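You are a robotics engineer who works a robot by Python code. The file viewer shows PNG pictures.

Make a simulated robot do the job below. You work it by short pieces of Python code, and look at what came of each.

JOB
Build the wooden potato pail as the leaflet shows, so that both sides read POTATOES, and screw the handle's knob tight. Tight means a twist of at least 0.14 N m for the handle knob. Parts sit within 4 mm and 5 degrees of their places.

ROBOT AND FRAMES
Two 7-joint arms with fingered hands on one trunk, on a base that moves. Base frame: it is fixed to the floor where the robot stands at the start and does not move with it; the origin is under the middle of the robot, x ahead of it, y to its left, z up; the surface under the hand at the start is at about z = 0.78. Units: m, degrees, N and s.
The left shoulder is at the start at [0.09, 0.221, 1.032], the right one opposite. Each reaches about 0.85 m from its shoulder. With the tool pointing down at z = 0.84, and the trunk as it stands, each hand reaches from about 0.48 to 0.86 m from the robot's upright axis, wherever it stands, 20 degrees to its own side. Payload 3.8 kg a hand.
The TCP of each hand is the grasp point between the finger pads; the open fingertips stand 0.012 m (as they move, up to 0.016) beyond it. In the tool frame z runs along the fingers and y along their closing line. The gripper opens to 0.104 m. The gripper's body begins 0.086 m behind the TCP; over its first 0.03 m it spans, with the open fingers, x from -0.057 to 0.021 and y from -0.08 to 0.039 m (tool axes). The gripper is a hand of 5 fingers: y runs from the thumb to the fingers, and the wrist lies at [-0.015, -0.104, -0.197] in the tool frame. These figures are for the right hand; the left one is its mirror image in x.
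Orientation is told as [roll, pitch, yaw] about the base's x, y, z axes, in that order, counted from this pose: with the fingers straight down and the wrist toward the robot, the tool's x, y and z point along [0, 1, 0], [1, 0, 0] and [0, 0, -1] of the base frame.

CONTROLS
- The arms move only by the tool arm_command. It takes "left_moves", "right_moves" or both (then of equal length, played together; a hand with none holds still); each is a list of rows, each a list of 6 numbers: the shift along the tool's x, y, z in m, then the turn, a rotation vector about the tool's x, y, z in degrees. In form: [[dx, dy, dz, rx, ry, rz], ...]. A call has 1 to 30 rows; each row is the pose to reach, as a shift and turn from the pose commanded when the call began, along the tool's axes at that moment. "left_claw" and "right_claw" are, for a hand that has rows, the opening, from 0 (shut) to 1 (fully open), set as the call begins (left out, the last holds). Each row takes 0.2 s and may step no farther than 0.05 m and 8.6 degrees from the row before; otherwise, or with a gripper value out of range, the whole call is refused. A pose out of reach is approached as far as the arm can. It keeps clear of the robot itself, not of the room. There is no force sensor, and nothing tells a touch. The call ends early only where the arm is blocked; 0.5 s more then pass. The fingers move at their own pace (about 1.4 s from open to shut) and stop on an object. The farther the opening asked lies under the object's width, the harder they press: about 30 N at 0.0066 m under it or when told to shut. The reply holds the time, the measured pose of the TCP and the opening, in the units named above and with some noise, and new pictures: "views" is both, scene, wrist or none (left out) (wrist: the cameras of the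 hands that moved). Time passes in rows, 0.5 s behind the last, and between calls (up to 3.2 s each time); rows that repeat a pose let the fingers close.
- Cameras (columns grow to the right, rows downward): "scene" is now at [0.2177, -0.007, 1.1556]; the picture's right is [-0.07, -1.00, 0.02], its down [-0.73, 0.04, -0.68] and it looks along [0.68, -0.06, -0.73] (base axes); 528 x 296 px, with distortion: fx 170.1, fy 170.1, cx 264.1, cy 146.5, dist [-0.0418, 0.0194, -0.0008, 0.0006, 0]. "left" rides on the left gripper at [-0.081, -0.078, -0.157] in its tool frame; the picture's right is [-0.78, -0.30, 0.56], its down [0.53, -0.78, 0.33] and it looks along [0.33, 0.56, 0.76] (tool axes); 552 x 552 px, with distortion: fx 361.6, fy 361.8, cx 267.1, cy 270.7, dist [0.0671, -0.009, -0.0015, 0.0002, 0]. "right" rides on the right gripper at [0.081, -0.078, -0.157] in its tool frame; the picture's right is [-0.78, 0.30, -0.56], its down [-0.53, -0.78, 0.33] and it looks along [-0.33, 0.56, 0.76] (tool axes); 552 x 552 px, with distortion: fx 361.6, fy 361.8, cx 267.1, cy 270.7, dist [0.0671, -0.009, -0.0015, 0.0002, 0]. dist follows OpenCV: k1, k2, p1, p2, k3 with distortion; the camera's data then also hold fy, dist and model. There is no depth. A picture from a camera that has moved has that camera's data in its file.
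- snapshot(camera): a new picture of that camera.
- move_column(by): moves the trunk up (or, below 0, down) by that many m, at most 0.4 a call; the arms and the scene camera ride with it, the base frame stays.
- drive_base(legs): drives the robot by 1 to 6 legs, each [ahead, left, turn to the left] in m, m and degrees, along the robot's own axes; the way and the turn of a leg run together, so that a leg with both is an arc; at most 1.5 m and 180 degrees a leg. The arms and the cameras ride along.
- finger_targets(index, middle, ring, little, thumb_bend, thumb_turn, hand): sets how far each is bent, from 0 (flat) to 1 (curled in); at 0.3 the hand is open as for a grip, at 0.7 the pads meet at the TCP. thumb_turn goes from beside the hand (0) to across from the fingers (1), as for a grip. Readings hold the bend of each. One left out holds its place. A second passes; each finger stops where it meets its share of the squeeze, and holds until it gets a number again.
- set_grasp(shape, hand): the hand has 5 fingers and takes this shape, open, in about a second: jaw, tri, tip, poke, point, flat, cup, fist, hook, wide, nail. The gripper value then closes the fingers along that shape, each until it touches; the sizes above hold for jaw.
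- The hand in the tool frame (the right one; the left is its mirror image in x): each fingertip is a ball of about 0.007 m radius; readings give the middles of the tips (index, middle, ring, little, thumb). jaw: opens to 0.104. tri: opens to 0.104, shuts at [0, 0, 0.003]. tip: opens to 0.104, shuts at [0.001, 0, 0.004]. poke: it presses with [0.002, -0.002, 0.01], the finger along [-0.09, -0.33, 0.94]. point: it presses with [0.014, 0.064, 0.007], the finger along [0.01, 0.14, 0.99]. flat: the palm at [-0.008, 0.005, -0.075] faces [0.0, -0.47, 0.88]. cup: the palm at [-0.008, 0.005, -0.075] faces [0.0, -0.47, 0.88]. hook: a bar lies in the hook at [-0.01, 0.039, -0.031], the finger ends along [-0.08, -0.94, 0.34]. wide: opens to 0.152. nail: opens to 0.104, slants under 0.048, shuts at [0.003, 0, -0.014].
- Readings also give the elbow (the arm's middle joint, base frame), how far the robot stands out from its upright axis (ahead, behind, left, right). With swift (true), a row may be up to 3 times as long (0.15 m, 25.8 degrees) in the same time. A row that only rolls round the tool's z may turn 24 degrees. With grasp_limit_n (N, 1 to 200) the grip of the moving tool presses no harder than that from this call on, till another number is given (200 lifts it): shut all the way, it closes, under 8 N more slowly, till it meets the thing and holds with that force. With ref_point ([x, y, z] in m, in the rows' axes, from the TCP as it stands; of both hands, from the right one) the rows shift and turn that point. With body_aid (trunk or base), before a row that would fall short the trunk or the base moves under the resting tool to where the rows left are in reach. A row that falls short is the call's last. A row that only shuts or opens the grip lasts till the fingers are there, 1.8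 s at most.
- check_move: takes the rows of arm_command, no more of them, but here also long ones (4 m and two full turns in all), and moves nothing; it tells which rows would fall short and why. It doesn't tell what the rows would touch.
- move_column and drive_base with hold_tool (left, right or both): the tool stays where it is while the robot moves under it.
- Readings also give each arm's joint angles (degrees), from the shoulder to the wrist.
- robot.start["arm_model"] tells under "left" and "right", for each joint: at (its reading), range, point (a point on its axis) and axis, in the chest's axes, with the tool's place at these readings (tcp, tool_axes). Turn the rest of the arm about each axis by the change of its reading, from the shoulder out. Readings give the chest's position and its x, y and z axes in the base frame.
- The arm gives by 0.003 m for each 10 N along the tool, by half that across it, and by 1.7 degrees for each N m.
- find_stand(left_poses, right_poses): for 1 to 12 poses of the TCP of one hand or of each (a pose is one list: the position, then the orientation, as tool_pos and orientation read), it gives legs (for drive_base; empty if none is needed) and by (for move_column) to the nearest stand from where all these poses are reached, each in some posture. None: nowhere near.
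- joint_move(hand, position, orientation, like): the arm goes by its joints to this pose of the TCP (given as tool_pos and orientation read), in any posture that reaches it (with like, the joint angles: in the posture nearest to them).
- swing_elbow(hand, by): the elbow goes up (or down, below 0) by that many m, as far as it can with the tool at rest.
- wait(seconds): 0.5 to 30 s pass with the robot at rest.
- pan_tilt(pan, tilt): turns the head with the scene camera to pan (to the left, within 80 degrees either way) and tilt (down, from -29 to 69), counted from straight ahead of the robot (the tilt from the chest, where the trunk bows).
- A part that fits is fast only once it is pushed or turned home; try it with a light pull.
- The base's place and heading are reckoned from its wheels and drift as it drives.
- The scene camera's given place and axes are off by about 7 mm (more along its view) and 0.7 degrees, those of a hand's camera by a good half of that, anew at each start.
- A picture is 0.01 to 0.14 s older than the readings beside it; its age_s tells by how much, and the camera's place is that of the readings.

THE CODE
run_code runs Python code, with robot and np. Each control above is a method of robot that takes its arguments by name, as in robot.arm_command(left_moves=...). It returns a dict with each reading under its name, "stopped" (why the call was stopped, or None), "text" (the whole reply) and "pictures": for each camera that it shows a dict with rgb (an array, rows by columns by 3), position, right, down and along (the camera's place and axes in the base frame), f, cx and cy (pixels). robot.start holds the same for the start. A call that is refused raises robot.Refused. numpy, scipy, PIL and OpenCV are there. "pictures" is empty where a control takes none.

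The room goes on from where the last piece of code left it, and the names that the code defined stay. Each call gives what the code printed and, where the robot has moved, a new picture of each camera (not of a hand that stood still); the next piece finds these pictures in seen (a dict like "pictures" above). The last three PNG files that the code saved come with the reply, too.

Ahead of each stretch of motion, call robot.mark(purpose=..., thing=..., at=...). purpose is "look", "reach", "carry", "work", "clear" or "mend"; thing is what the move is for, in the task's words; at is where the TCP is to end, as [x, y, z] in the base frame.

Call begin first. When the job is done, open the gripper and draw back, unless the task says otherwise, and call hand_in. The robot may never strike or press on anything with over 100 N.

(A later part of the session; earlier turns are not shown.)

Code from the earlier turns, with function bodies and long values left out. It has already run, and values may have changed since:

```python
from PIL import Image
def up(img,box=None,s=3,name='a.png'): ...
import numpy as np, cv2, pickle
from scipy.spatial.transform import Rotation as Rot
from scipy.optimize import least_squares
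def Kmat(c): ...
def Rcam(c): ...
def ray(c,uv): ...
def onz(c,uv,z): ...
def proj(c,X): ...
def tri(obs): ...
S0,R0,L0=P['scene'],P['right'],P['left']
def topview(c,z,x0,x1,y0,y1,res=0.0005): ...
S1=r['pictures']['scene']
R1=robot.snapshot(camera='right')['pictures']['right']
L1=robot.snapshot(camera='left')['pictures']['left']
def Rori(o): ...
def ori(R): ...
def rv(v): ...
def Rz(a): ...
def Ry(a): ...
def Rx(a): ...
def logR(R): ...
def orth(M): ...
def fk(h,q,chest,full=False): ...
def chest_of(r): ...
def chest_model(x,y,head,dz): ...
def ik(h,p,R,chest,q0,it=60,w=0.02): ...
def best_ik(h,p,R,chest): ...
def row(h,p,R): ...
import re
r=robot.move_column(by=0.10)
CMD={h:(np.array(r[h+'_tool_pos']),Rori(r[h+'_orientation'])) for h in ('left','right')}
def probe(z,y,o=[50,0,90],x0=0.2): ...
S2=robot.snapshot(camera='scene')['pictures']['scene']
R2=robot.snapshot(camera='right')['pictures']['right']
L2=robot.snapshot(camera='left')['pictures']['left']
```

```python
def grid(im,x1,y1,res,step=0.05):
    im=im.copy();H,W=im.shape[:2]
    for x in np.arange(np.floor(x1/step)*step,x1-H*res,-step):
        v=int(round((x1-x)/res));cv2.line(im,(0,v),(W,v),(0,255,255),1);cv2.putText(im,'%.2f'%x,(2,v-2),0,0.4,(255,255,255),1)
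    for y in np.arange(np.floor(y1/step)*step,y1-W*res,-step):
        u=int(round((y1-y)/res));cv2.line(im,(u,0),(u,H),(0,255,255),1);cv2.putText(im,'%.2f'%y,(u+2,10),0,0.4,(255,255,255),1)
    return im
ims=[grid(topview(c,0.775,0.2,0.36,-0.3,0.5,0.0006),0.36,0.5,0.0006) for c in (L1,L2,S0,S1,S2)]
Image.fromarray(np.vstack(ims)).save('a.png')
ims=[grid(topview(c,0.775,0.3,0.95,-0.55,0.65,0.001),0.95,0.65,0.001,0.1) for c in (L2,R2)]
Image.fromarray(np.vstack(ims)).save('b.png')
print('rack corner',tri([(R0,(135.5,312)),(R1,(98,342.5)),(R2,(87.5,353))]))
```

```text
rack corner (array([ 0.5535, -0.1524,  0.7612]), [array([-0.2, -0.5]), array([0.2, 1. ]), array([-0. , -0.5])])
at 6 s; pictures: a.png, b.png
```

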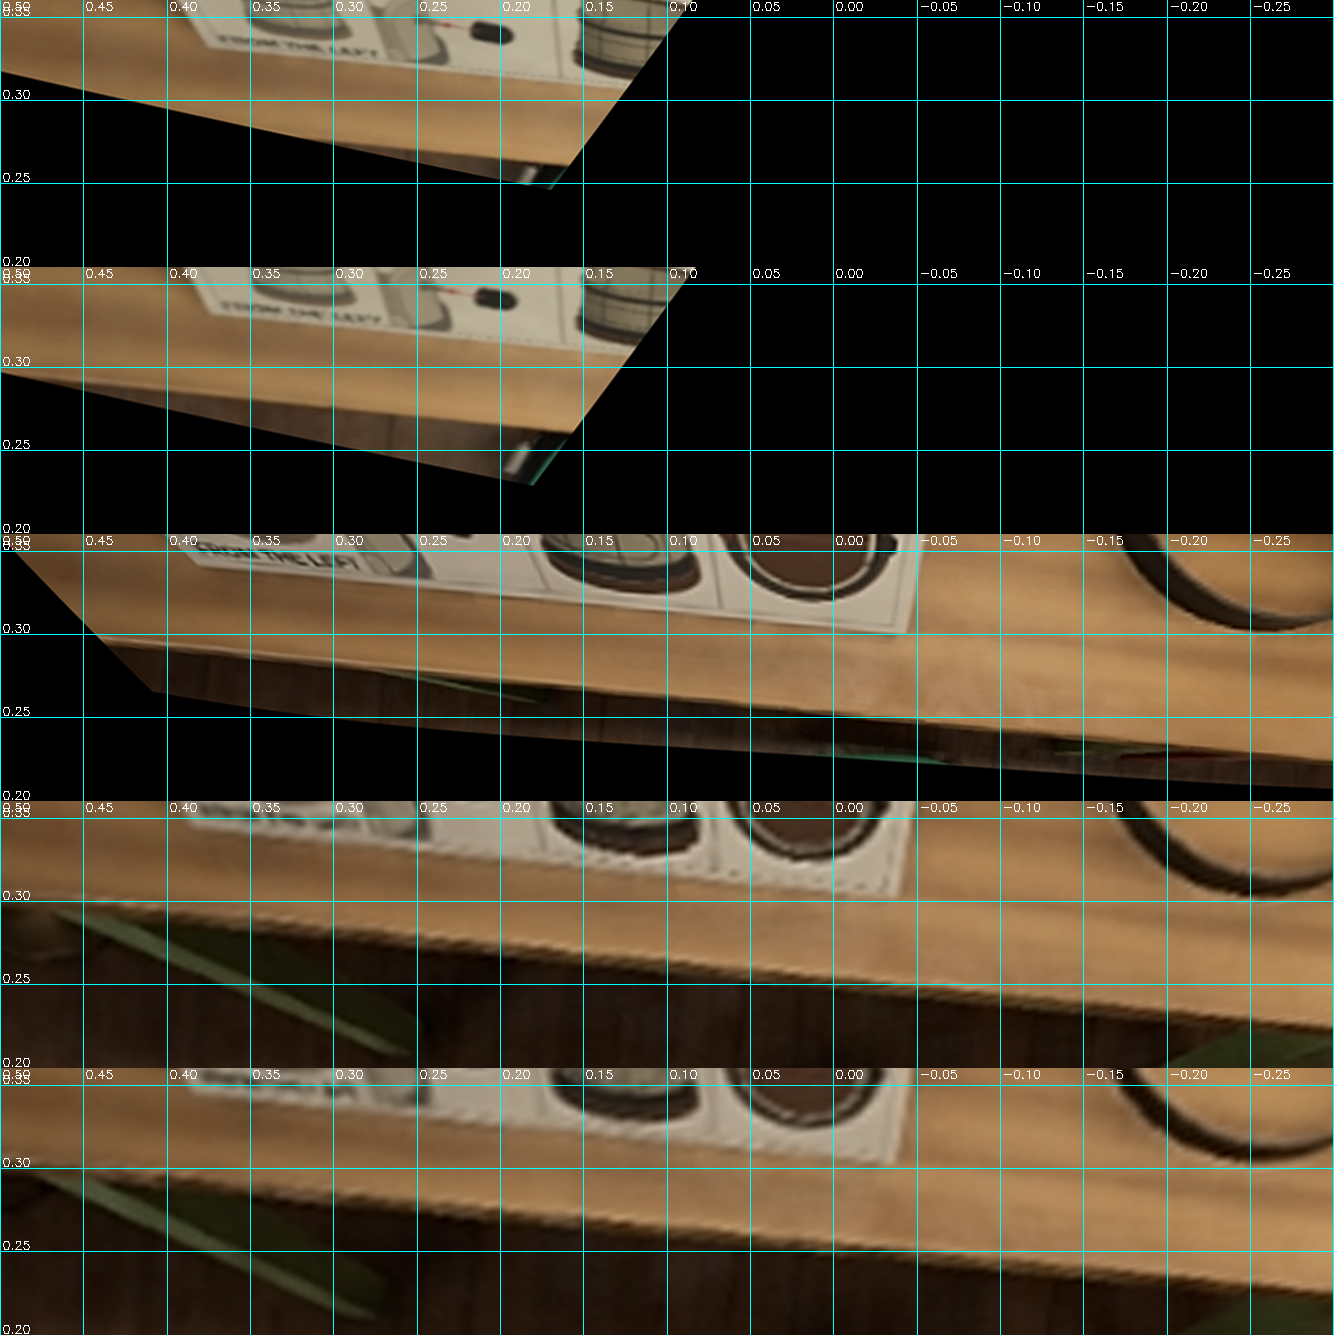

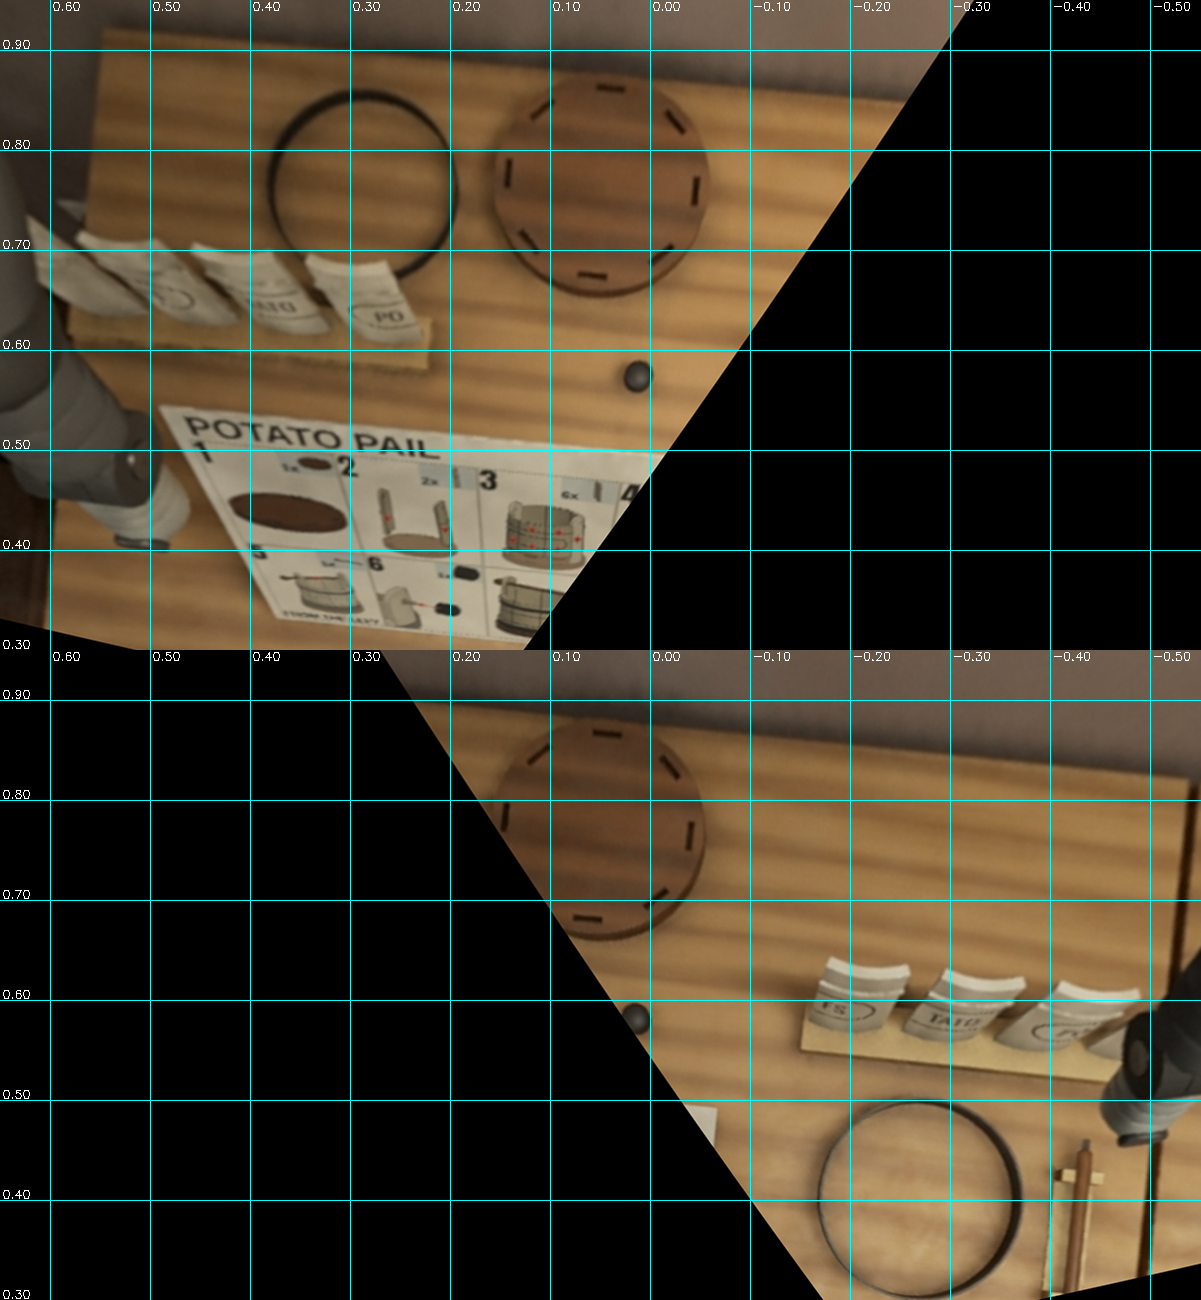

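```python
print('lamp tip',tri([(S1,(67,66)),(S2,(93,95))]))
print('ear R top',tri([(S0,(462,71)),(S1,(424,130.5)),(S2,(399,154.5))]),'hole',tri([(S0,(452,85.5)),(S1,(421.5,138)),(S2,(398.5,160.5))]))
print('ear L top',tri([(S1,(158.5,90.5)),(S2,(171,115.5))]),'hole',tri([(S1,(159.5,96.5)),(S2,(172,121))]))
TH=-5.4
def W(u,v,z): return Rz(TH)@np.array([u,v,z])
def U(p): return np.array(p)@Rz(TH)
robot.mark(purpose="reach",thing="ear staves (stand square to the table)",at=[0.54,0.23,1.275])
r=robot.drive_base(legs=[[0.078,0.101,-5.6]])
print(r['t'],r['stopped'],r['robot x, y, heading'])
S3=r['pictures']['scene'];R3=robot.snapshot(camera='right')['pictures']['right'];L3=robot.snapshot(camera='left')['pictures']['left']
r=robot.move_column(by=-0.14)
print(r['text'])
S4=robot.snapshot(camera='scene')['pictures']['scene'];R4=robot.snapshot(camera='right')['pictures']['right'];L4=robot.snapshot(camera='left')['pictures']['left']
```

```text
lamp tip (array([0.6605, 0.8925, 1.0925]), [array([-0.3,  0.1]), array([ 0.2, -0.1])])
ear R top (array([ 0.5405, -0.4347,  1.0209]), [array([-2.4, -2. ]), array([-0.1,  0.5]), array([1., 1.])]) hole (array([ 0.5445, -0.4525,  0.9856]), [array([-1. , -0.9]), array([-0.1,  0.2]), array([0.5, 0.5])])
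ear L top (array([0.6522, 0.5311, 1.0176]), [array([-0.1,  0. ]), array([ 0.1, -0. ])]) hole (array([0.626 , 0.5164, 1.0075]), [array([-0.1,  0. ]), array([ 0.1, -0. ])])
8.2 None [0.0797, 0.0927, -5.6]
t: 10.5
left_tool_pos: [0.537, 0.231, 1.2776]
left_orientation: [0.0, -0.1, -5.5]
left_opening: 0.1036
left_shape: jaw
left_bend: [0.3, 0.3, 0.3, 0.3, 0.3, 0.97]
left_fingertips: [[-0.0057, 0.0582, 0.0024], [0.0116, 0.0588, 0.0041], [0.0279, 0.0595, -0.0002], [0.0432, 0.057, -0.019], [-0.0005, -0.0584, 0.0018]]
left_joint angles: [90.8, 44.7, -42.4, 112.9, 69.9, -115.1, 52.1]
left_elbow: [0.3696, 0.4836, 1.2463]
right_tool_pos: [0.5255, -0.1269, 1.2502]
right_orientation: [-0.1, 0.0, -5.4]
right_opening: 0.1037
right_shape: jaw
right_bend: [0.3, 0.3, 0.3, 0.3, 0.3, 0.97]
right_fingertips: [[0.0061, 0.0581, 0.003], [-0.0103, 0.059, 0.0042], [-0.0282, 0.0588, -0.0005], [-0.0435, 0.0571, -0.0184], [0.0004, -0.0589, 0.0022]]
right_joint angles: [81.6, 41.7, -37.0, 112.5, 61.6, -115.2, 47.6]
right_elbow: [0.2996, -0.3277, 1.2129]
trunk travel left (down, up): [-0.308, 0.149]
robot x, y, heading: [0.0794, 0.0924, -5.6]
stands out: [0.539, 0.387, 0.491, 0.481]
chest position: [0.0677, 0.098, 1.2365]
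chest axes: [[0.9939, -0.0935, -0.0584], [0.0936, 0.9956, 0.0], [0.0581, -0.0055, 0.9983]]
head pan, tilt: [8.0, 47.9]
at 10 s; pictures: scene, right, left
```

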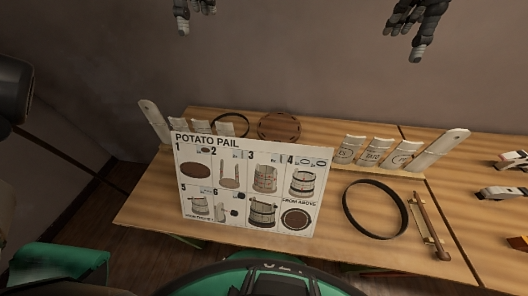

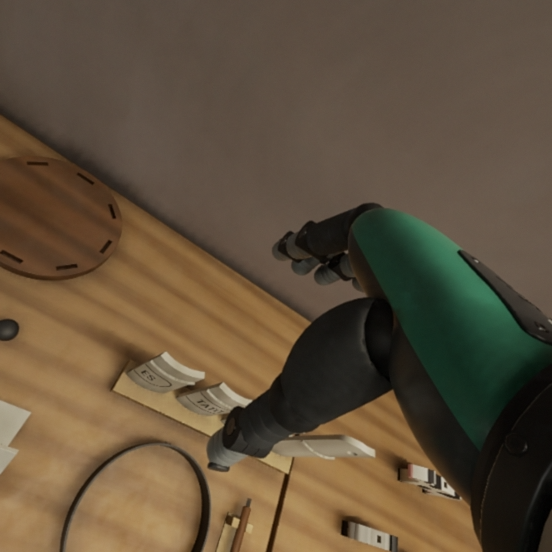

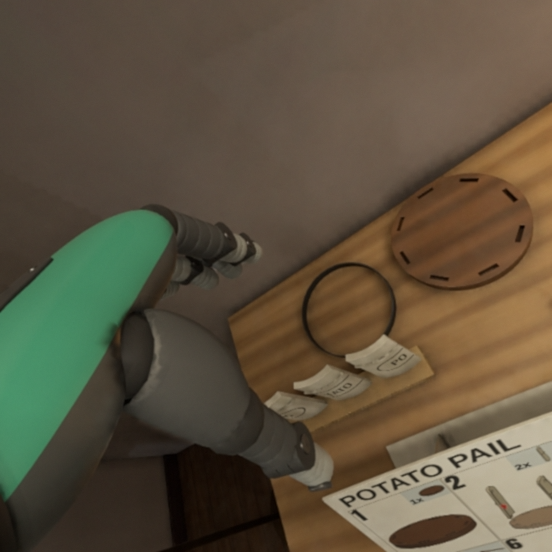

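```python
ss=[robot.snapshot(camera='right') for i in range(8)]
print(ss[0].keys()); print(ss[0]['text'])
print(np.array([s['pictures']['right']['position'] for s in ss]))
print(np.array([s['pictures']['right']['along'] for s in ss]))
if 'right_tool_pos' in ss[0]: print(np.array([s['right_tool_pos']+s['right_orientation'] for s in ss]))
print(np.std([s['pictures']['right']['rgb'].astype(float) for s in ss],axis=0).mean())
import time
```

```text
dict_keys(['stopped', 'text', 'taken', 'pictures'])
taken
[[ 0.456  -0.0389  1.4068]
 [ 0.456  -0.0389  1.4068]
 [ 0.456  -0.0389  1.4068]
 [ 0.456  -0.0389  1.4068]
 [ 0.456  -0.0389  1.4068]
 [ 0.456  -0.0389  1.4068]
 [ 0.456  -0.0389  1.4068]
 [ 0.456  -0.0389  1.4068]]
[[ 0.5212 -0.3869 -0.7607]
 [ 0.5212 -0.3869 -0.7607]
 [ 0.5212 -0.3869 -0.7607]
 [ 0.5212 -0.3869 -0.7607]
 [ 0.5212 -0.3869 -0.7607]
 [ 0.5212 -0.3869 -0.7607]
 [ 0.5212 -0.3869 -0.7607]
 [ 0.5212 -0.3869 -0.7607]]
3.86653558311258
at 10 s; pictures: none, as the robot has not moved
```

```python
from scipy.spatial.transform import Slerp
from scipy.ndimage import gaussian_filter1d, label, map_coordinates
HS=('left','right')
LAST=r
def sync(r,hands=HS):
    for h in hands: CMD[h]=(np.array(r[h+'_tool_pos']),Rori(r[h+'_orientation']))
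sync(r)
def meas(h,r=None):
    r=r or LAST
    return np.array(r[h+'_tool_pos']),Rori(r[h+'_orientation'])
CAL={h:np.zeros(6) for h in ('left','right','scene')}
def cal(c,x=None):
    x=CAL[c['name']] if x is None else x
    Rc=Rcam(c['raw']);d=dict(c)
    d['position']=np.array(c['raw']['position'])+Rc@x[:3];Rn=Rc@rv(x[3:])
    d['right'],d['down'],d['along']=Rn.T
    return d
PICS=[]
def wrap(p,name):
    c=dict(p);c['name']=name;c['raw']={k:p[k] for k in ('position','right','down','along')};return c
def snap(name,n=5):
    ps=[robot.snapshot(camera=name)['pictures'][name] for i in range(n)]
    c=wrap(ps[-1],name);c['rgb']=np.round(np.mean([p['rgb'].astype(np.float32) for p in ps],0)).astype(np.uint8)
    c['read']={k:v for k,v in LAST.items() if k not in('pictures','text')};c['id']=len(PICS)
    PICS.append(c);return cal(c)
def path(start,wps,step=0.035,astep=7.0,blend=0.03,n=None,ease=True):
    Ps=[start[0]]+[np.array(w[0],float) for w in wps];Rs=[start[1]]+[w[1] for w in wps]
    seg=[max(np.linalg.norm(Ps[i+1]-Ps[i])/step,np.degrees(np.linalg.norm(logR(Rs[i].T@Rs[i+1])))/astep,1e-4) for i in range(len(wps))]
    s=np.r_[0,np.cumsum(seg)];T=s[-1];M=400;t=np.linspace(0,T,M)
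    Pd=np.stack([np.interp(t,s,np.array(Ps)[:,k]) for k in range(3)],1)
    Q=Slerp(s,Rot.from_matrix(np.array(Rs)))(np.clip(t,0,T)).as_quat()
    for i in range(1,M):
        if Q[i]@Q[i-1]<0:Q[i]*=-1
    if len(wps)>1 and blend>0:
        sg=min(blend/step/2/T*M,M/10)
        def sm(A):
            B=np.vstack([2*A[0]-A[:0:-1],A,2*A[-1]-A[-2::-1]]);return gaussian_filter1d(B,sg,axis=0)[M-1:2*M-1]
        Pd=sm(Pd);Q=sm(Q)
    need=int(np.ceil(T+(1.5 if ease and T>2 else 0)))
    n=max(need,n or 1)
    v=np.ones(n)
    if ease and n>=4: v[0]=0.55;v[-1]=0.35;v[-2]=0.75
    tt=np.cumsum(v)/v.sum()*T
    return [(np.array([np.interp(a,t,Pd[:,k]) for k in range(3)]),Rot.from_quat([np.interp(a,t,Q[:,k]) for k in range(4)]).as_matrix()) for a in tt]
def plan(left=None,right=None,n=None,**kw):
    w={h:x for h,x in (('left',left),('right',right)) if x is not None}
    n=max([len(path(CMD[h],w[h],**kw)) for h in w]+[n or 1])
    return {h:path(CMD[h],w[h],n=n,**kw) for h in w}
def brief(r):
    for h in HS:
        p,R=meas(h,r)
        print(h,'uvz',U(p).round(4),'err mm',(U(p-CMD[h][0])*1000).round(1),'deg',np.degrees(U(logR(R@CMD[h][1].T))).round(1),'open',r[h+'_opening'],'q',np.round(r[h+'_joint angles']),'elb',U(r[h+'_elbow']).round(2))
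    if r['stopped']: print('STOPPED',r['stopped'])
def run(pl,claw={},quiet=False,**kw):
    global LAST
    n=len(next(iter(pl.values())));k=int(np.ceil(n/30));sz=int(np.ceil(n/k))
    for i in range(0,n,sz):
        a=dict(kw)
        for h in pl:
            a[h+'_moves']=[[float(x) for x in row(h,*q)] for q in pl[h][i:i+sz]]
            if h in claw and i==0:a[h+'_claw']=float(claw[h])
        r=robot.arm_command(**a);LAST=r
        for h in pl: CMD[h]=pl[h][min(i+sz,n)-1]
        if r['stopped']:
            print(r['text']);break
    if not quiet: brief(r)
    return r
def chk(pl):
    a={}
    for h in pl:
        idx=np.unique(np.round(np.linspace(0,len(pl[h])-1,min(30,len(pl[h])))).astype(int))
        a[h+'_moves']=[[float(x) for x in row(h,*pl[h][i])] for i in idx]
    t=robot.check_move(**a)['text'];print('\n'.join(l for l in t.split('\n') if 'fingertips' not in l))
# disc model
RS=0.094
def slot_c(D,k):  # D=(x,y,z,yaw); slot k at phi=45k, 0 = toward the robot, + = to the right
    a=np.radians(D[3]+45*k);return np.array([D[0]-RS*np.cos(a),D[1]-RS*np.sin(a),D[2]])
def projf(c,X):
    X=np.array(X,float);Yc=(X-np.array(c['position']))@Rcam(c)
    x=Yc[...,0]/Yc[...,2];y=Yc[...,1]/Yc[...,2];k1,k2,p1,p2,k3=c['dist'];r2=x*x+y*y;f=1+k1*r2+k2*r2*r2
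    return np.stack([c['f']*(x*f+2*p1*x*y+p2*(r2+2*x*x))+c['cx'],c['fy']*(y*f+p1*(r2+2*y*y)+2*p2*x*y)+c['cy']],-1)
def find_slot(c,D,k,search=0.012,show=None):
    C=slot_c(D,k);a=np.radians(D[3]+45*k);nr=np.array([np.cos(a),np.sin(a),0]);tg=np.array([-np.sin(a),np.cos(a),0]);res=0.00025
    for it in range(2):
        s=search if it==0 else 0.004
        A=np.arange(-0.0035-s,0.0035+s+1e-9,res);B=np.arange(-0.0145-s,0.0145+s+1e-9,res)
        X=C+A[:,None,None]*nr+B[None,:,None]*tg;uv=projf(c,X).astype(np.float32)
        if it==1 and (uv.min()<0 or uv[...,0].max()>c['rgb'].shape[1]-1 or uv[...,1].max()>c['rgb'].shape[0]-1): return None
        im=cv2.remap(c['rgb'],uv[...,0],uv[...,1],cv2.INTER_LINEAR,borderMode=cv2.BORDER_REPLICATE).astype(np.float32);g=im[...,0]
        if it==0:
            t=np.ones((28+16,116+16),np.float32);t[8:-8,8:-8]=0
            m=cv2.matchTemplate(g,t,cv2.TM_CCOEFF_NORMED);_,sc,_,loc=cv2.minMaxLoc(m)
            if sc<0.62: return None
            C=C+(A[0]+(loc[1]+21.5)*res)*nr+(B[0]+(loc[0]+65.5)*res)*tg
        else:
            bg=np.median(np.r_[g[:5].ravel(),g[-5:].ravel(),g[:,:5].ravel(),g[:,-5:].ravel()]);fg=np.percentile(g[22:-22,30:-30],50)
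            w=np.clip(((bg-g)/(bg-fg)-0.25)/0.5,0,1)
            ca=(w.sum(1)@A)/w.sum();cb=(w.sum(0)@B)/w.sum()
            wid=w[:,40:-40].sum(0).mean()*res;ln=w.sum()*res*res/wid
            if show is not None: show.append(im.astype(np.uint8))
            return projf(c,C+ca*nr+cb*tg),sc,wid,ln
L4=snap('left');R4=snap('right');S4=snap('scene')
D=np.array([0.763,0.052,0.794,-5.4])
for c in (L4,R4):
    for k in range(8):
        f=find_slot(c,D,k,0.016)
        if f: print(c['name'],k,U(onz(c,f[0],0.794)),np.round(f[1:],4))
up(R4['rgb'],(90,330,420,552),4,'a.png')
```

```text
left 0 [0.6588 0.121  0.794 ] [0.851  0.0063 0.0294]
left 1 [0.6858 0.0556 0.794 ] [0.868  0.0068 0.0283]
left 2 [0.7506 0.0282 0.794 ] [0.8624 0.0063 0.0281]
left 3 [0.8173 0.0553 0.794 ] [0.8419 0.0065 0.0271]
left 4 [0.8434 0.1202 0.794 ] [0.8559 0.0066 0.029 ]
left 5 [0.8171 0.1853 0.794 ] [0.8436 0.0062 0.0299]
left 6 [0.7502 0.213  0.794 ] [0.832  0.0065 0.0263]
left 7 [0.6866 0.1865 0.794 ] [0.8465 0.0065 0.0282]
right 1 [0.6899 0.057  0.794 ] [0.8671 0.0066 0.028 ]
right 2 [0.7536 0.0298 0.794 ] [0.8713 0.0065 0.0285]
right 3 [0.8192 0.0562 0.794 ] [0.8318 0.0062 0.0266]
right 4 [0.8453 0.1195 0.794 ] [0.8602 0.0063 0.0285]
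right 5 [0.8194 0.1837 0.794 ] [0.8612 0.0059 0.0291]
at 10 s; pictures: a.png
```

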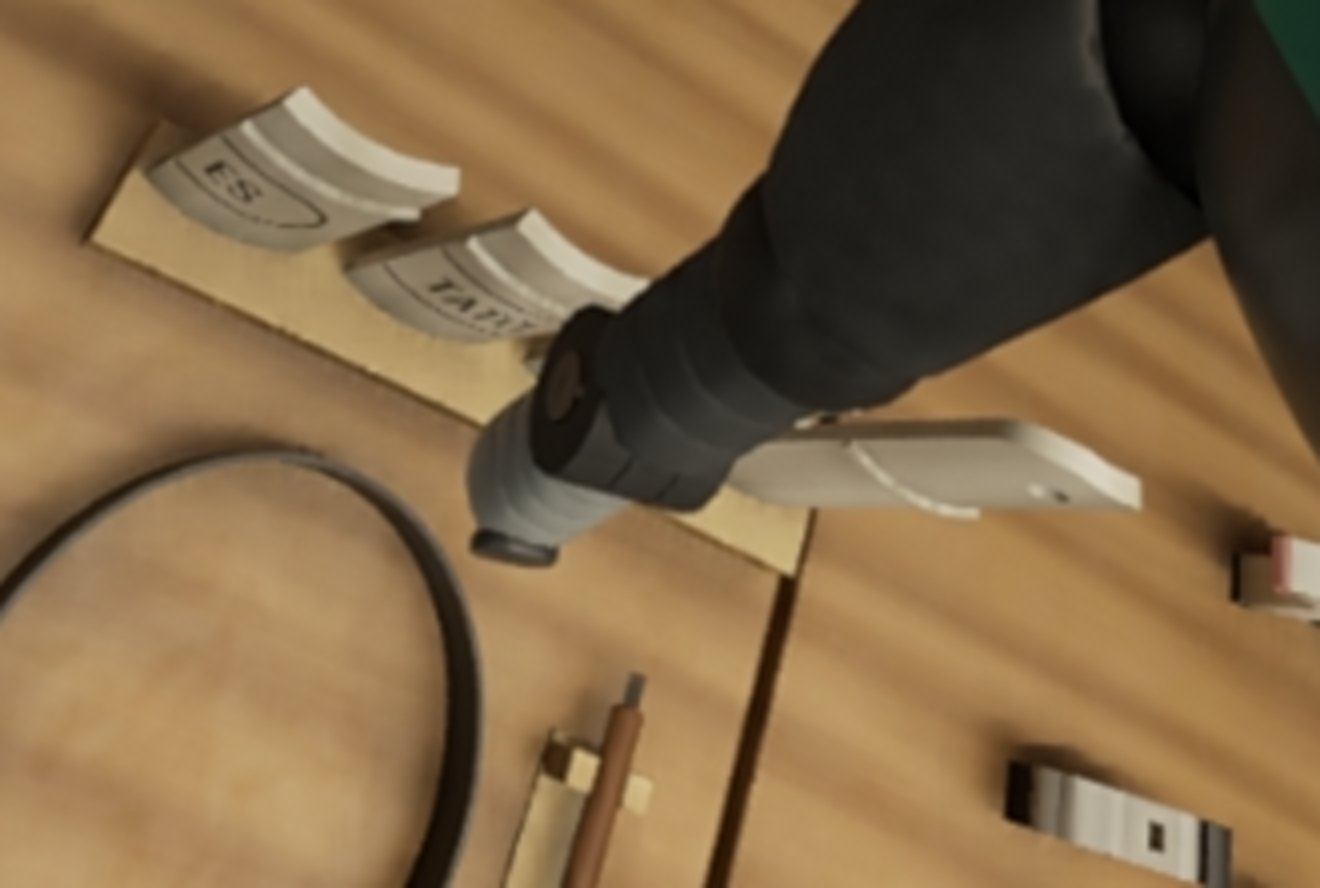

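```python
def Rg(h,phi,t=0): return Rori([0,0,phi+TH])@Ry(-t if h=='right' else t)
robot.mark(purpose="reach",thing="the two ear staves",at=list(W(0.593,-0.37,1.09)))
for h in HS:
    r=robot.set_grasp(shape='tri',hand=h);LAST=r
    print(r[h+'_bend'],r[h+'_fingertips'],r[h+'_opening'])
pl=plan(left=[(W(0.583,0.55,1.09),Rg('left',0,25))],right=[(W(0.593,-0.365,1.09),Rg('right',0,25))],step=0.04)
chk(pl)
r=run(pl,claw={'left':0.5,'right':0.5})
for h in HS: print(r[h+'_bend'],r[h+'_fingertips'],r[h+'_opening'])
L5=snap('left');R5=snap('right');S5=snap('scene')
up(L5['rgb'],None,2,'a.png');up(R5['rgb'],None,2,'b.png')
```

```text
[0.31, 0.3, 0.92, 0.92, 0.3, 0.97] [[-0.0078, 0.0572, 0.0039], [0.0091, 0.0599, 0.0045], [0.0254, -0.0081, -0.0505], [0.0363, -0.0081, -0.056], [-0.0005, -0.0584, 0.0018]] 0.1021
[0.31, 0.3, 0.92, 0.92, 0.3, 0.97] [[0.0083, 0.0582, 0.0035], [-0.0086, 0.0594, 0.0046], [-0.0245, -0.0082, -0.0504], [-0.0359, -0.0086, -0.055], [0.0004, -0.0589, 0.0022]] 0.1021
every row is in reach
left uvz [0.5826 0.55   1.0901] err mm [-0.4 -0.   0.1] deg [ 0.1  0.4 -0. ] open 0.0506 q [ 75.  79. -64. 108.  53. -76.  21.] elb [0.18 0.6  1.22]
right uvz [ 0.5938 -0.3656  1.0878] err mm [ 0.8 -0.6 -2.2] deg [-0.   0.1  0.3] open 0.052 q [ 65.  78. -52. 104.  52. -74.  16.] elb [ 0.18 -0.4   1.21]
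[0.5, 0.5, 0.95, 0.96, 0.51, 1.0] [[-0.0085, 0.0331, 0.0041], [0.0096, 0.0332, 0.0039], [0.0252, -0.0068, -0.0554], [0.0365, -0.0078, -0.062], [0.0, -0.0333, 0.002]] 0.0506
[0.51, 0.5, 0.95, 0.96, 0.5, 1.0] [[0.0085, 0.0331, 0.0039], [-0.0082, 0.0329, 0.0029], [-0.025, -0.0072, -0.0559], [-0.0376, -0.0086, -0.0615], [-0.0001, -0.0336, 0.0032]] 0.052
at 15 s; pictures: scene, right, left, a.png, b.png
```

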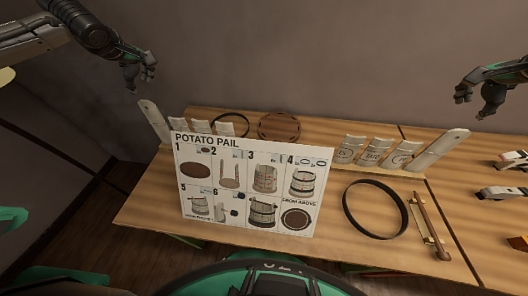

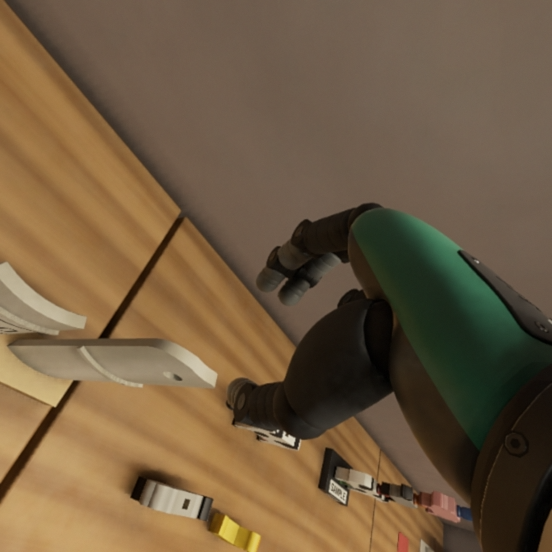

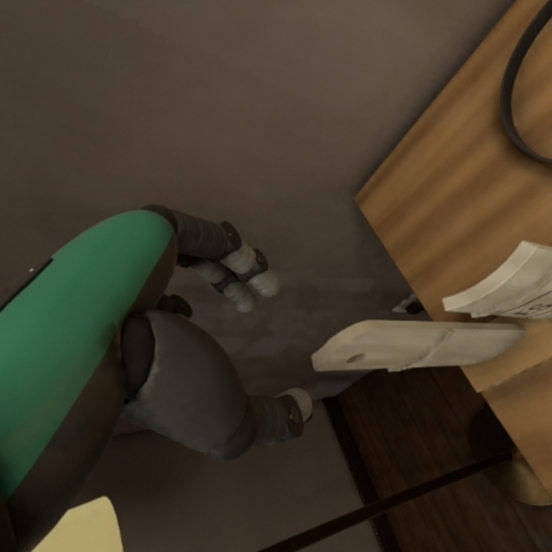

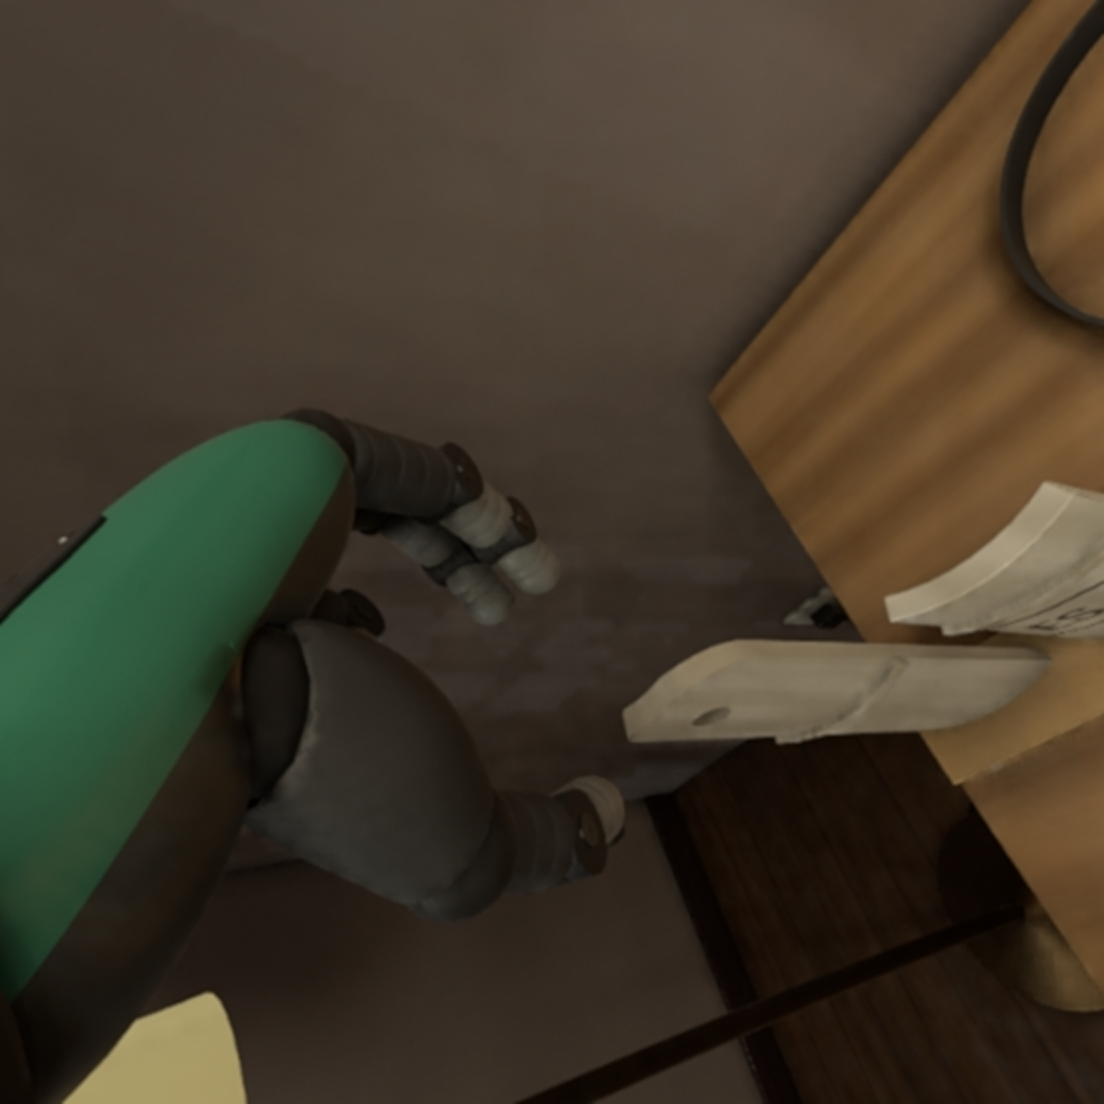

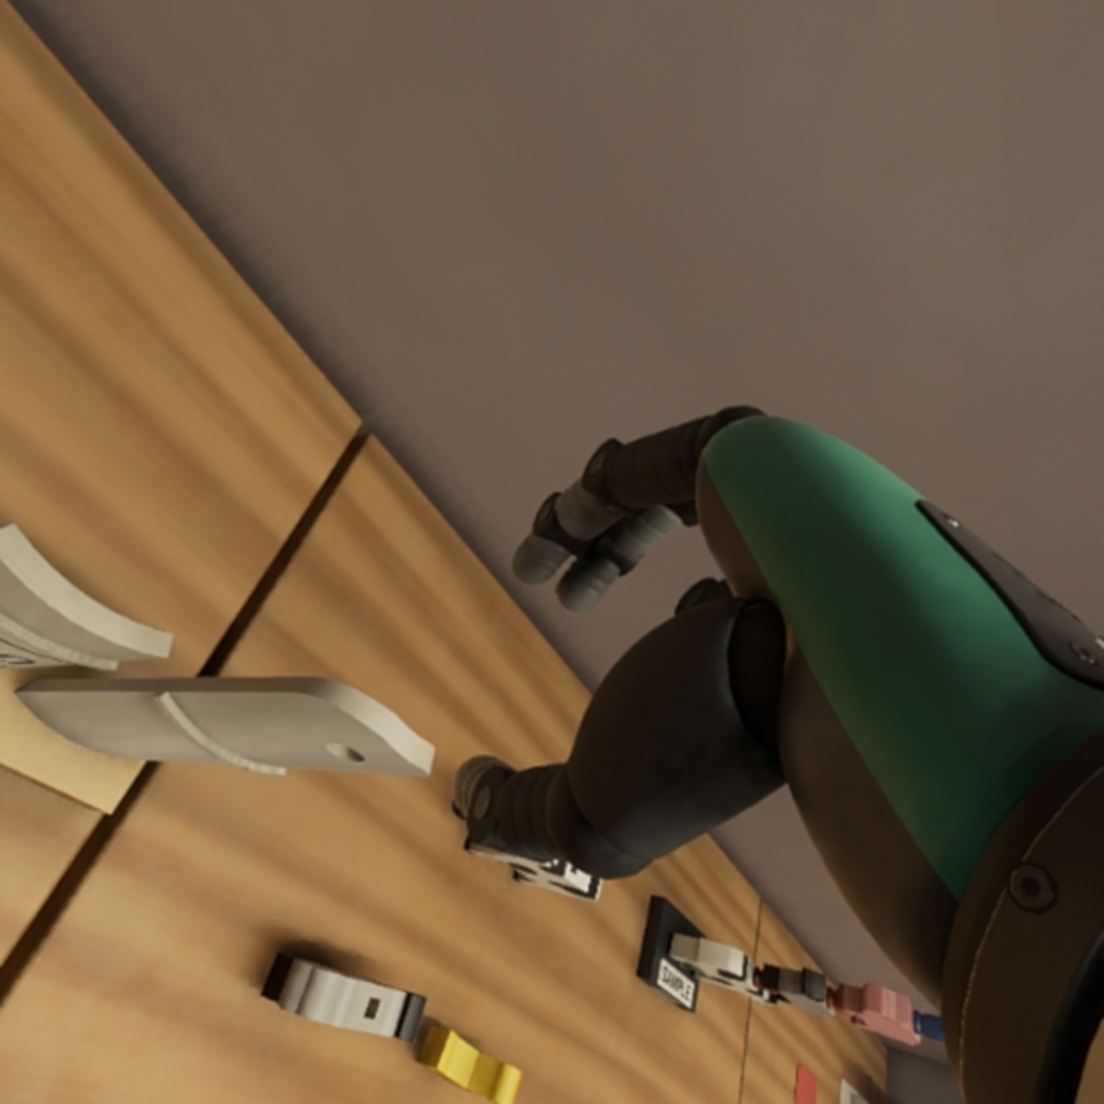

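```python
def crop(c,box,s=6,lines=None,pts=None,gain=None,ticks=True):
    x0,y0,x1,y1=[int(b) for b in box];H,Wd=c['rgb'].shape[:2];x0=max(x0,0);y0=max(y0,0);x1=min(x1,Wd);y1=min(y1,H)
    im=c['rgb'][y0:y1,x0:x1].astype(np.float32)
    if gain is None: gain=min(235/np.percentile(im,99.5),3)
    im=np.clip(cv2.resize(im*gain,None,fx=s,fy=s,interpolation=cv2.INTER_CUBIC),0,255).astype(np.uint8).copy()
    def T(uv): return (np.array(uv).reshape(-1,2)-[x0,y0]+0.5)*s-0.5
    for i,ln in enumerate(lines or []):
        col=(0,255,0)
        if isinstance(ln,tuple): ln,col=ln
        cv2.polylines(im,[np.round(T(projf(c,ln))*16).astype(np.int32)],False,col,1,cv2.LINE_AA,4)
    for p in (pts or []):
        q=T(p if len(p)==2 else projf(c,p))[0];cv2.drawMarker(im,(int(round(q[0])),int(round(q[1]))),(255,0,0),0,9,1)
    if ticks:
        st=10 if s>=4 else 20 if s>=2.5 else 50
        for x in range(-(-x0//st)*st,x1,st):
            u=int((x-x0+0.5)*s);cv2.line(im,(u,0),(u,7),(0,255,255),1);cv2.putText(im,str(x),(u-11,19),0,0.38,(0,255,255),1)
        for y in range(-(-y0//st)*st,y1,st):
            v=int((y-y0+0.5)*s);cv2.line(im,(0,v),(7,v),(0,255,255),1);cv2.putText(im,str(y),(9,v+4),0,0.38,(0,255,255),1)
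    return im
def save(ims,name,ax=1):
    if not isinstance(ims,list): ims=[ims]
    m=max(i.shape[1-ax] for i in ims)
    ims=[np.pad(i,[(0,m-i.shape[0]),(0,4),(0,0)] if ax==1 else [(0,4),(0,m-i.shape[1]),(0,0)]) for i in ims]
    Image.fromarray(np.concatenate(ims,ax)).save(name)
save(crop(R5,(0,250,230,420),6),'a.png');save(crop(L5,(300,230,552,400),6),'b.png');save(crop(R4,(105,340,385,485),5),'c.png')
```

```text
at 15 s; pictures: a.png, b.png, c.png
```

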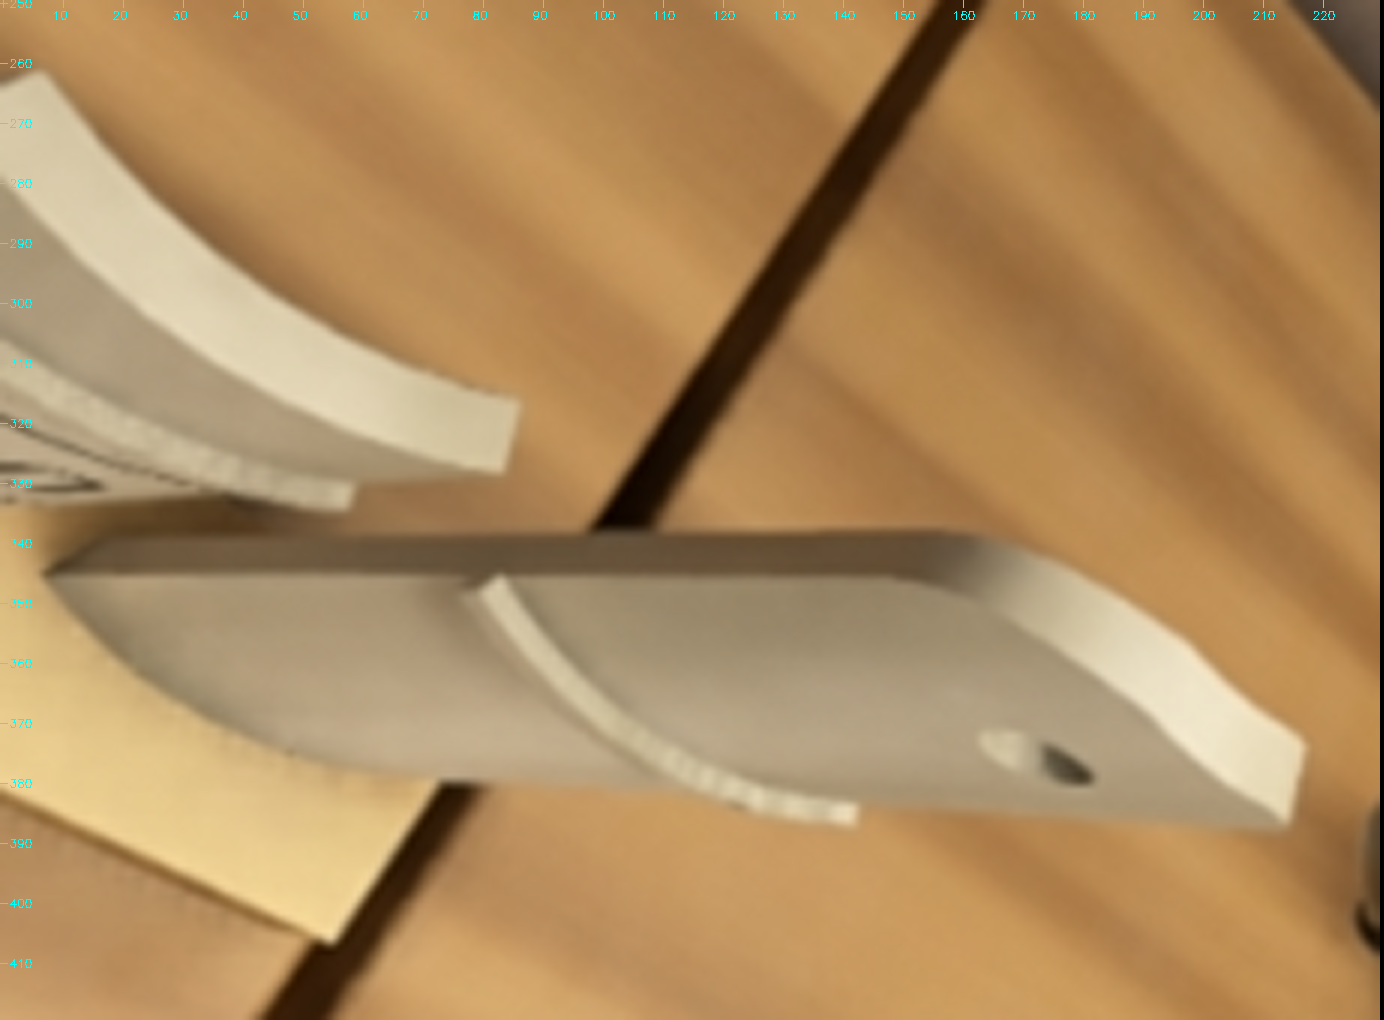

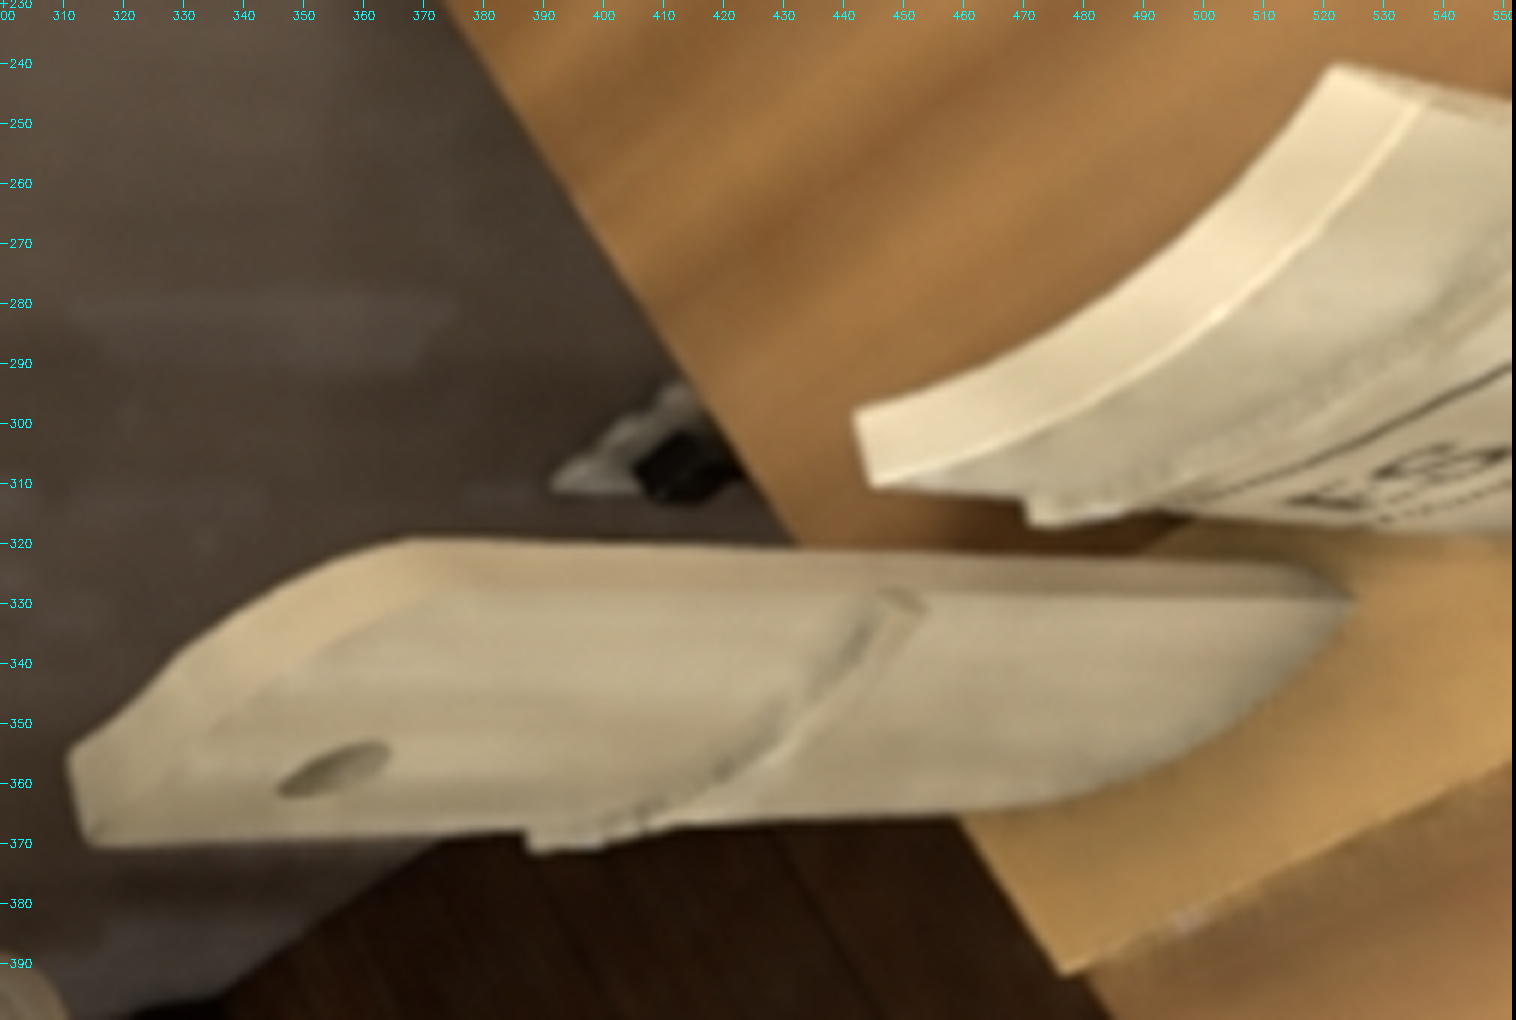

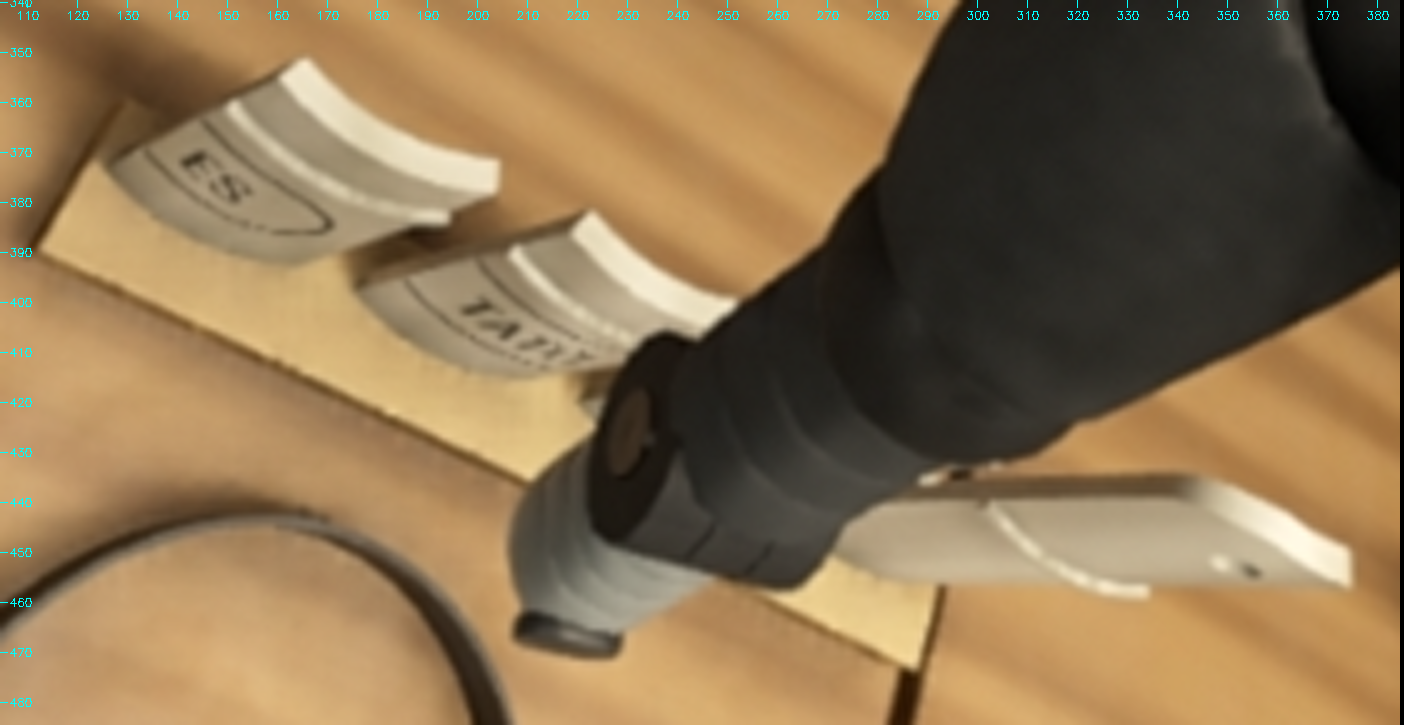

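```python
RS=0.0925
def sp(r,a,z):
    a=np.radians(a);return np.stack(np.broadcast_arrays(RS-r*np.cos(a),r*np.sin(a),z),-1)
names=['Ro','Ri','al','H','Hr','Rr','Hh','uR','vR','uL','vL','dv','z0','yR','yL']
x0=np.array([0.097,0.088,22,0.145,0.11,0.10,0.2,0.593,-0.135,0.583,0.32,0.088,0.795,0,0])
def feat(g,f):
    s=1 if f[-1]=='+' else -1
    return {'ti':sp(g['Ri'],s*g['al'],g['H']),'to':sp(g['Ro'],s*g['al'],g['H']),'bo':sp(g['Ro'],s*g['al'],0),'ro':sp(g['Rr'],s*g['al'],g['Hr']),'ri':sp(g['Ro'],s*g['al'],g['Hr']),'ho':sp(g['Ro'],0,g['Hh'])}[f[:2]]
def rackpose(g,side,i):
    Rr=Rz(TH+g['y'+side]);return W(g['u'+side],g['v'+side],g['z0'])+Rr@np.array([0,(i if side=='L' else -i)*g['dv'],0]),Rr
obs=[(R5,'R',2,'ti+',6.5,261.3),(R5,'R',2,'ti-',86.3,316.5),(R5,'R',2,'to-',83.7,328.3),(R5,'R',2,'ro-',57.8,334.5),
(R5,'R',3,'bo+',6.7,345.2),(R5,'R',3,'ri+',82.8,345.5),(R5,'R',3,'ro+',79.7,348.2),(R5,'R',3,'ro-',142,387.2),(R5,'R',3,'ho+',172.2,375.7),
(R4,'R',0,'ti+',165.7,350.9),(R4,'R',0,'to+',160.3,355.1),(R4,'R',0,'ti-',204.5,371.7),(R4,'R',0,'to-',204.3,378.3),(R4,'R',0,'bo+',125.5,372.5),(R4,'R',0,'ro-',194.3,384.5),
(R4,'R',1,'ti+',222.9,381.5),(R4,'R',1,'to+',218.7,386.1),(R4,'R',1,'bo+',175.5,396.9),(R4,'R',3,'ro-',334.1,458.9),(R4,'R',3,'ro+',301.1,440.5),(R4,'R',3,'ho+',352.1,452.9),
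(L5,'L',2,'ti-',521.7,239.8),(L5,'L',2,'to-',537,246.5),(L5,'L',2,'ti+',441.3,298),(L5,'L',2,'to+',444.7,310.7),(L5,'L',2,'ro+',470.8,317),
(L5,'L',3,'bo-',525.5,329.3),(L5,'L',3,'ro+',387.3,371.5),(L5,'L',3,'ho+',354.8,357.7),
(L4,'L',0,'ti+',344.5,357),(L4,'L',0,'ti-',384.5,333.5),(L4,'L',0,'bo-',422,360.5)]
def res(x):
    g=dict(zip(names,x));e=[]
    for c,side,i,f,a,b in obs:
        o,Rr=rackpose(g,side,i);e+=list(projf(c,o+Rr@feat(g,f))-[a,b])
    return np.array(e)
s=least_squares(res,x0,x_scale=[0.01,0.01,2]+[0.01]*10+[2,2],loss='soft_l1');G=dict(zip(names,s.x));print({k:round(float(v),4) for k,v in G.items()});print(s.fun.reshape(-1,2).round(1).tolist())
save(crop(L4,(255,320,445,430),7),'a.png')
```

```text
{'Ro': 0.0996, 'Ri': 0.0906, 'al': 19.6346, 'H': 0.165, 'Hr': 0.1333, 'Rr': 0.1042, 'Hh': 0.206, 'uR': 0.5912, 'vR': -0.1367, 'uL': 0.5873, 'vL': 0.3181, 'dv': 0.0906, 'z0': 0.7806, 'yR': -0.1864, 'yL': -1.0665}
[[-0.3, -1.1], [1.5, -0.1], [0.3, 0.8], [-0.5, 0.4], [-1.7, -4.6], [1.9, -0.8], [0.1, 0.5], [-0.1, -0.0], [1.0, 2.3], [-0.5, -0.4], [-0.3, 0.4], [0.4, -0.1], [-0.1, 0.4], [-0.7, -0.7], [-0.3, 0.1], [0.1, -0.2], [0.1, 0.3], [-1.7, -1.4], [0.4, -0.5], [1.2, 0.7], [0.2, 0.7], [0.4, 2.0], [0.1, 2.6], [0.2, 0.1], [0.2, -0.3], [0.4, -0.1], [-1.9, -3.8], [0.5, -2.6], [2.2, -0.2], [-0.5, -2.0], [-1.6, 1.8], [-3.2, -1.6]]
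at 15 s; pictures: a.png
```

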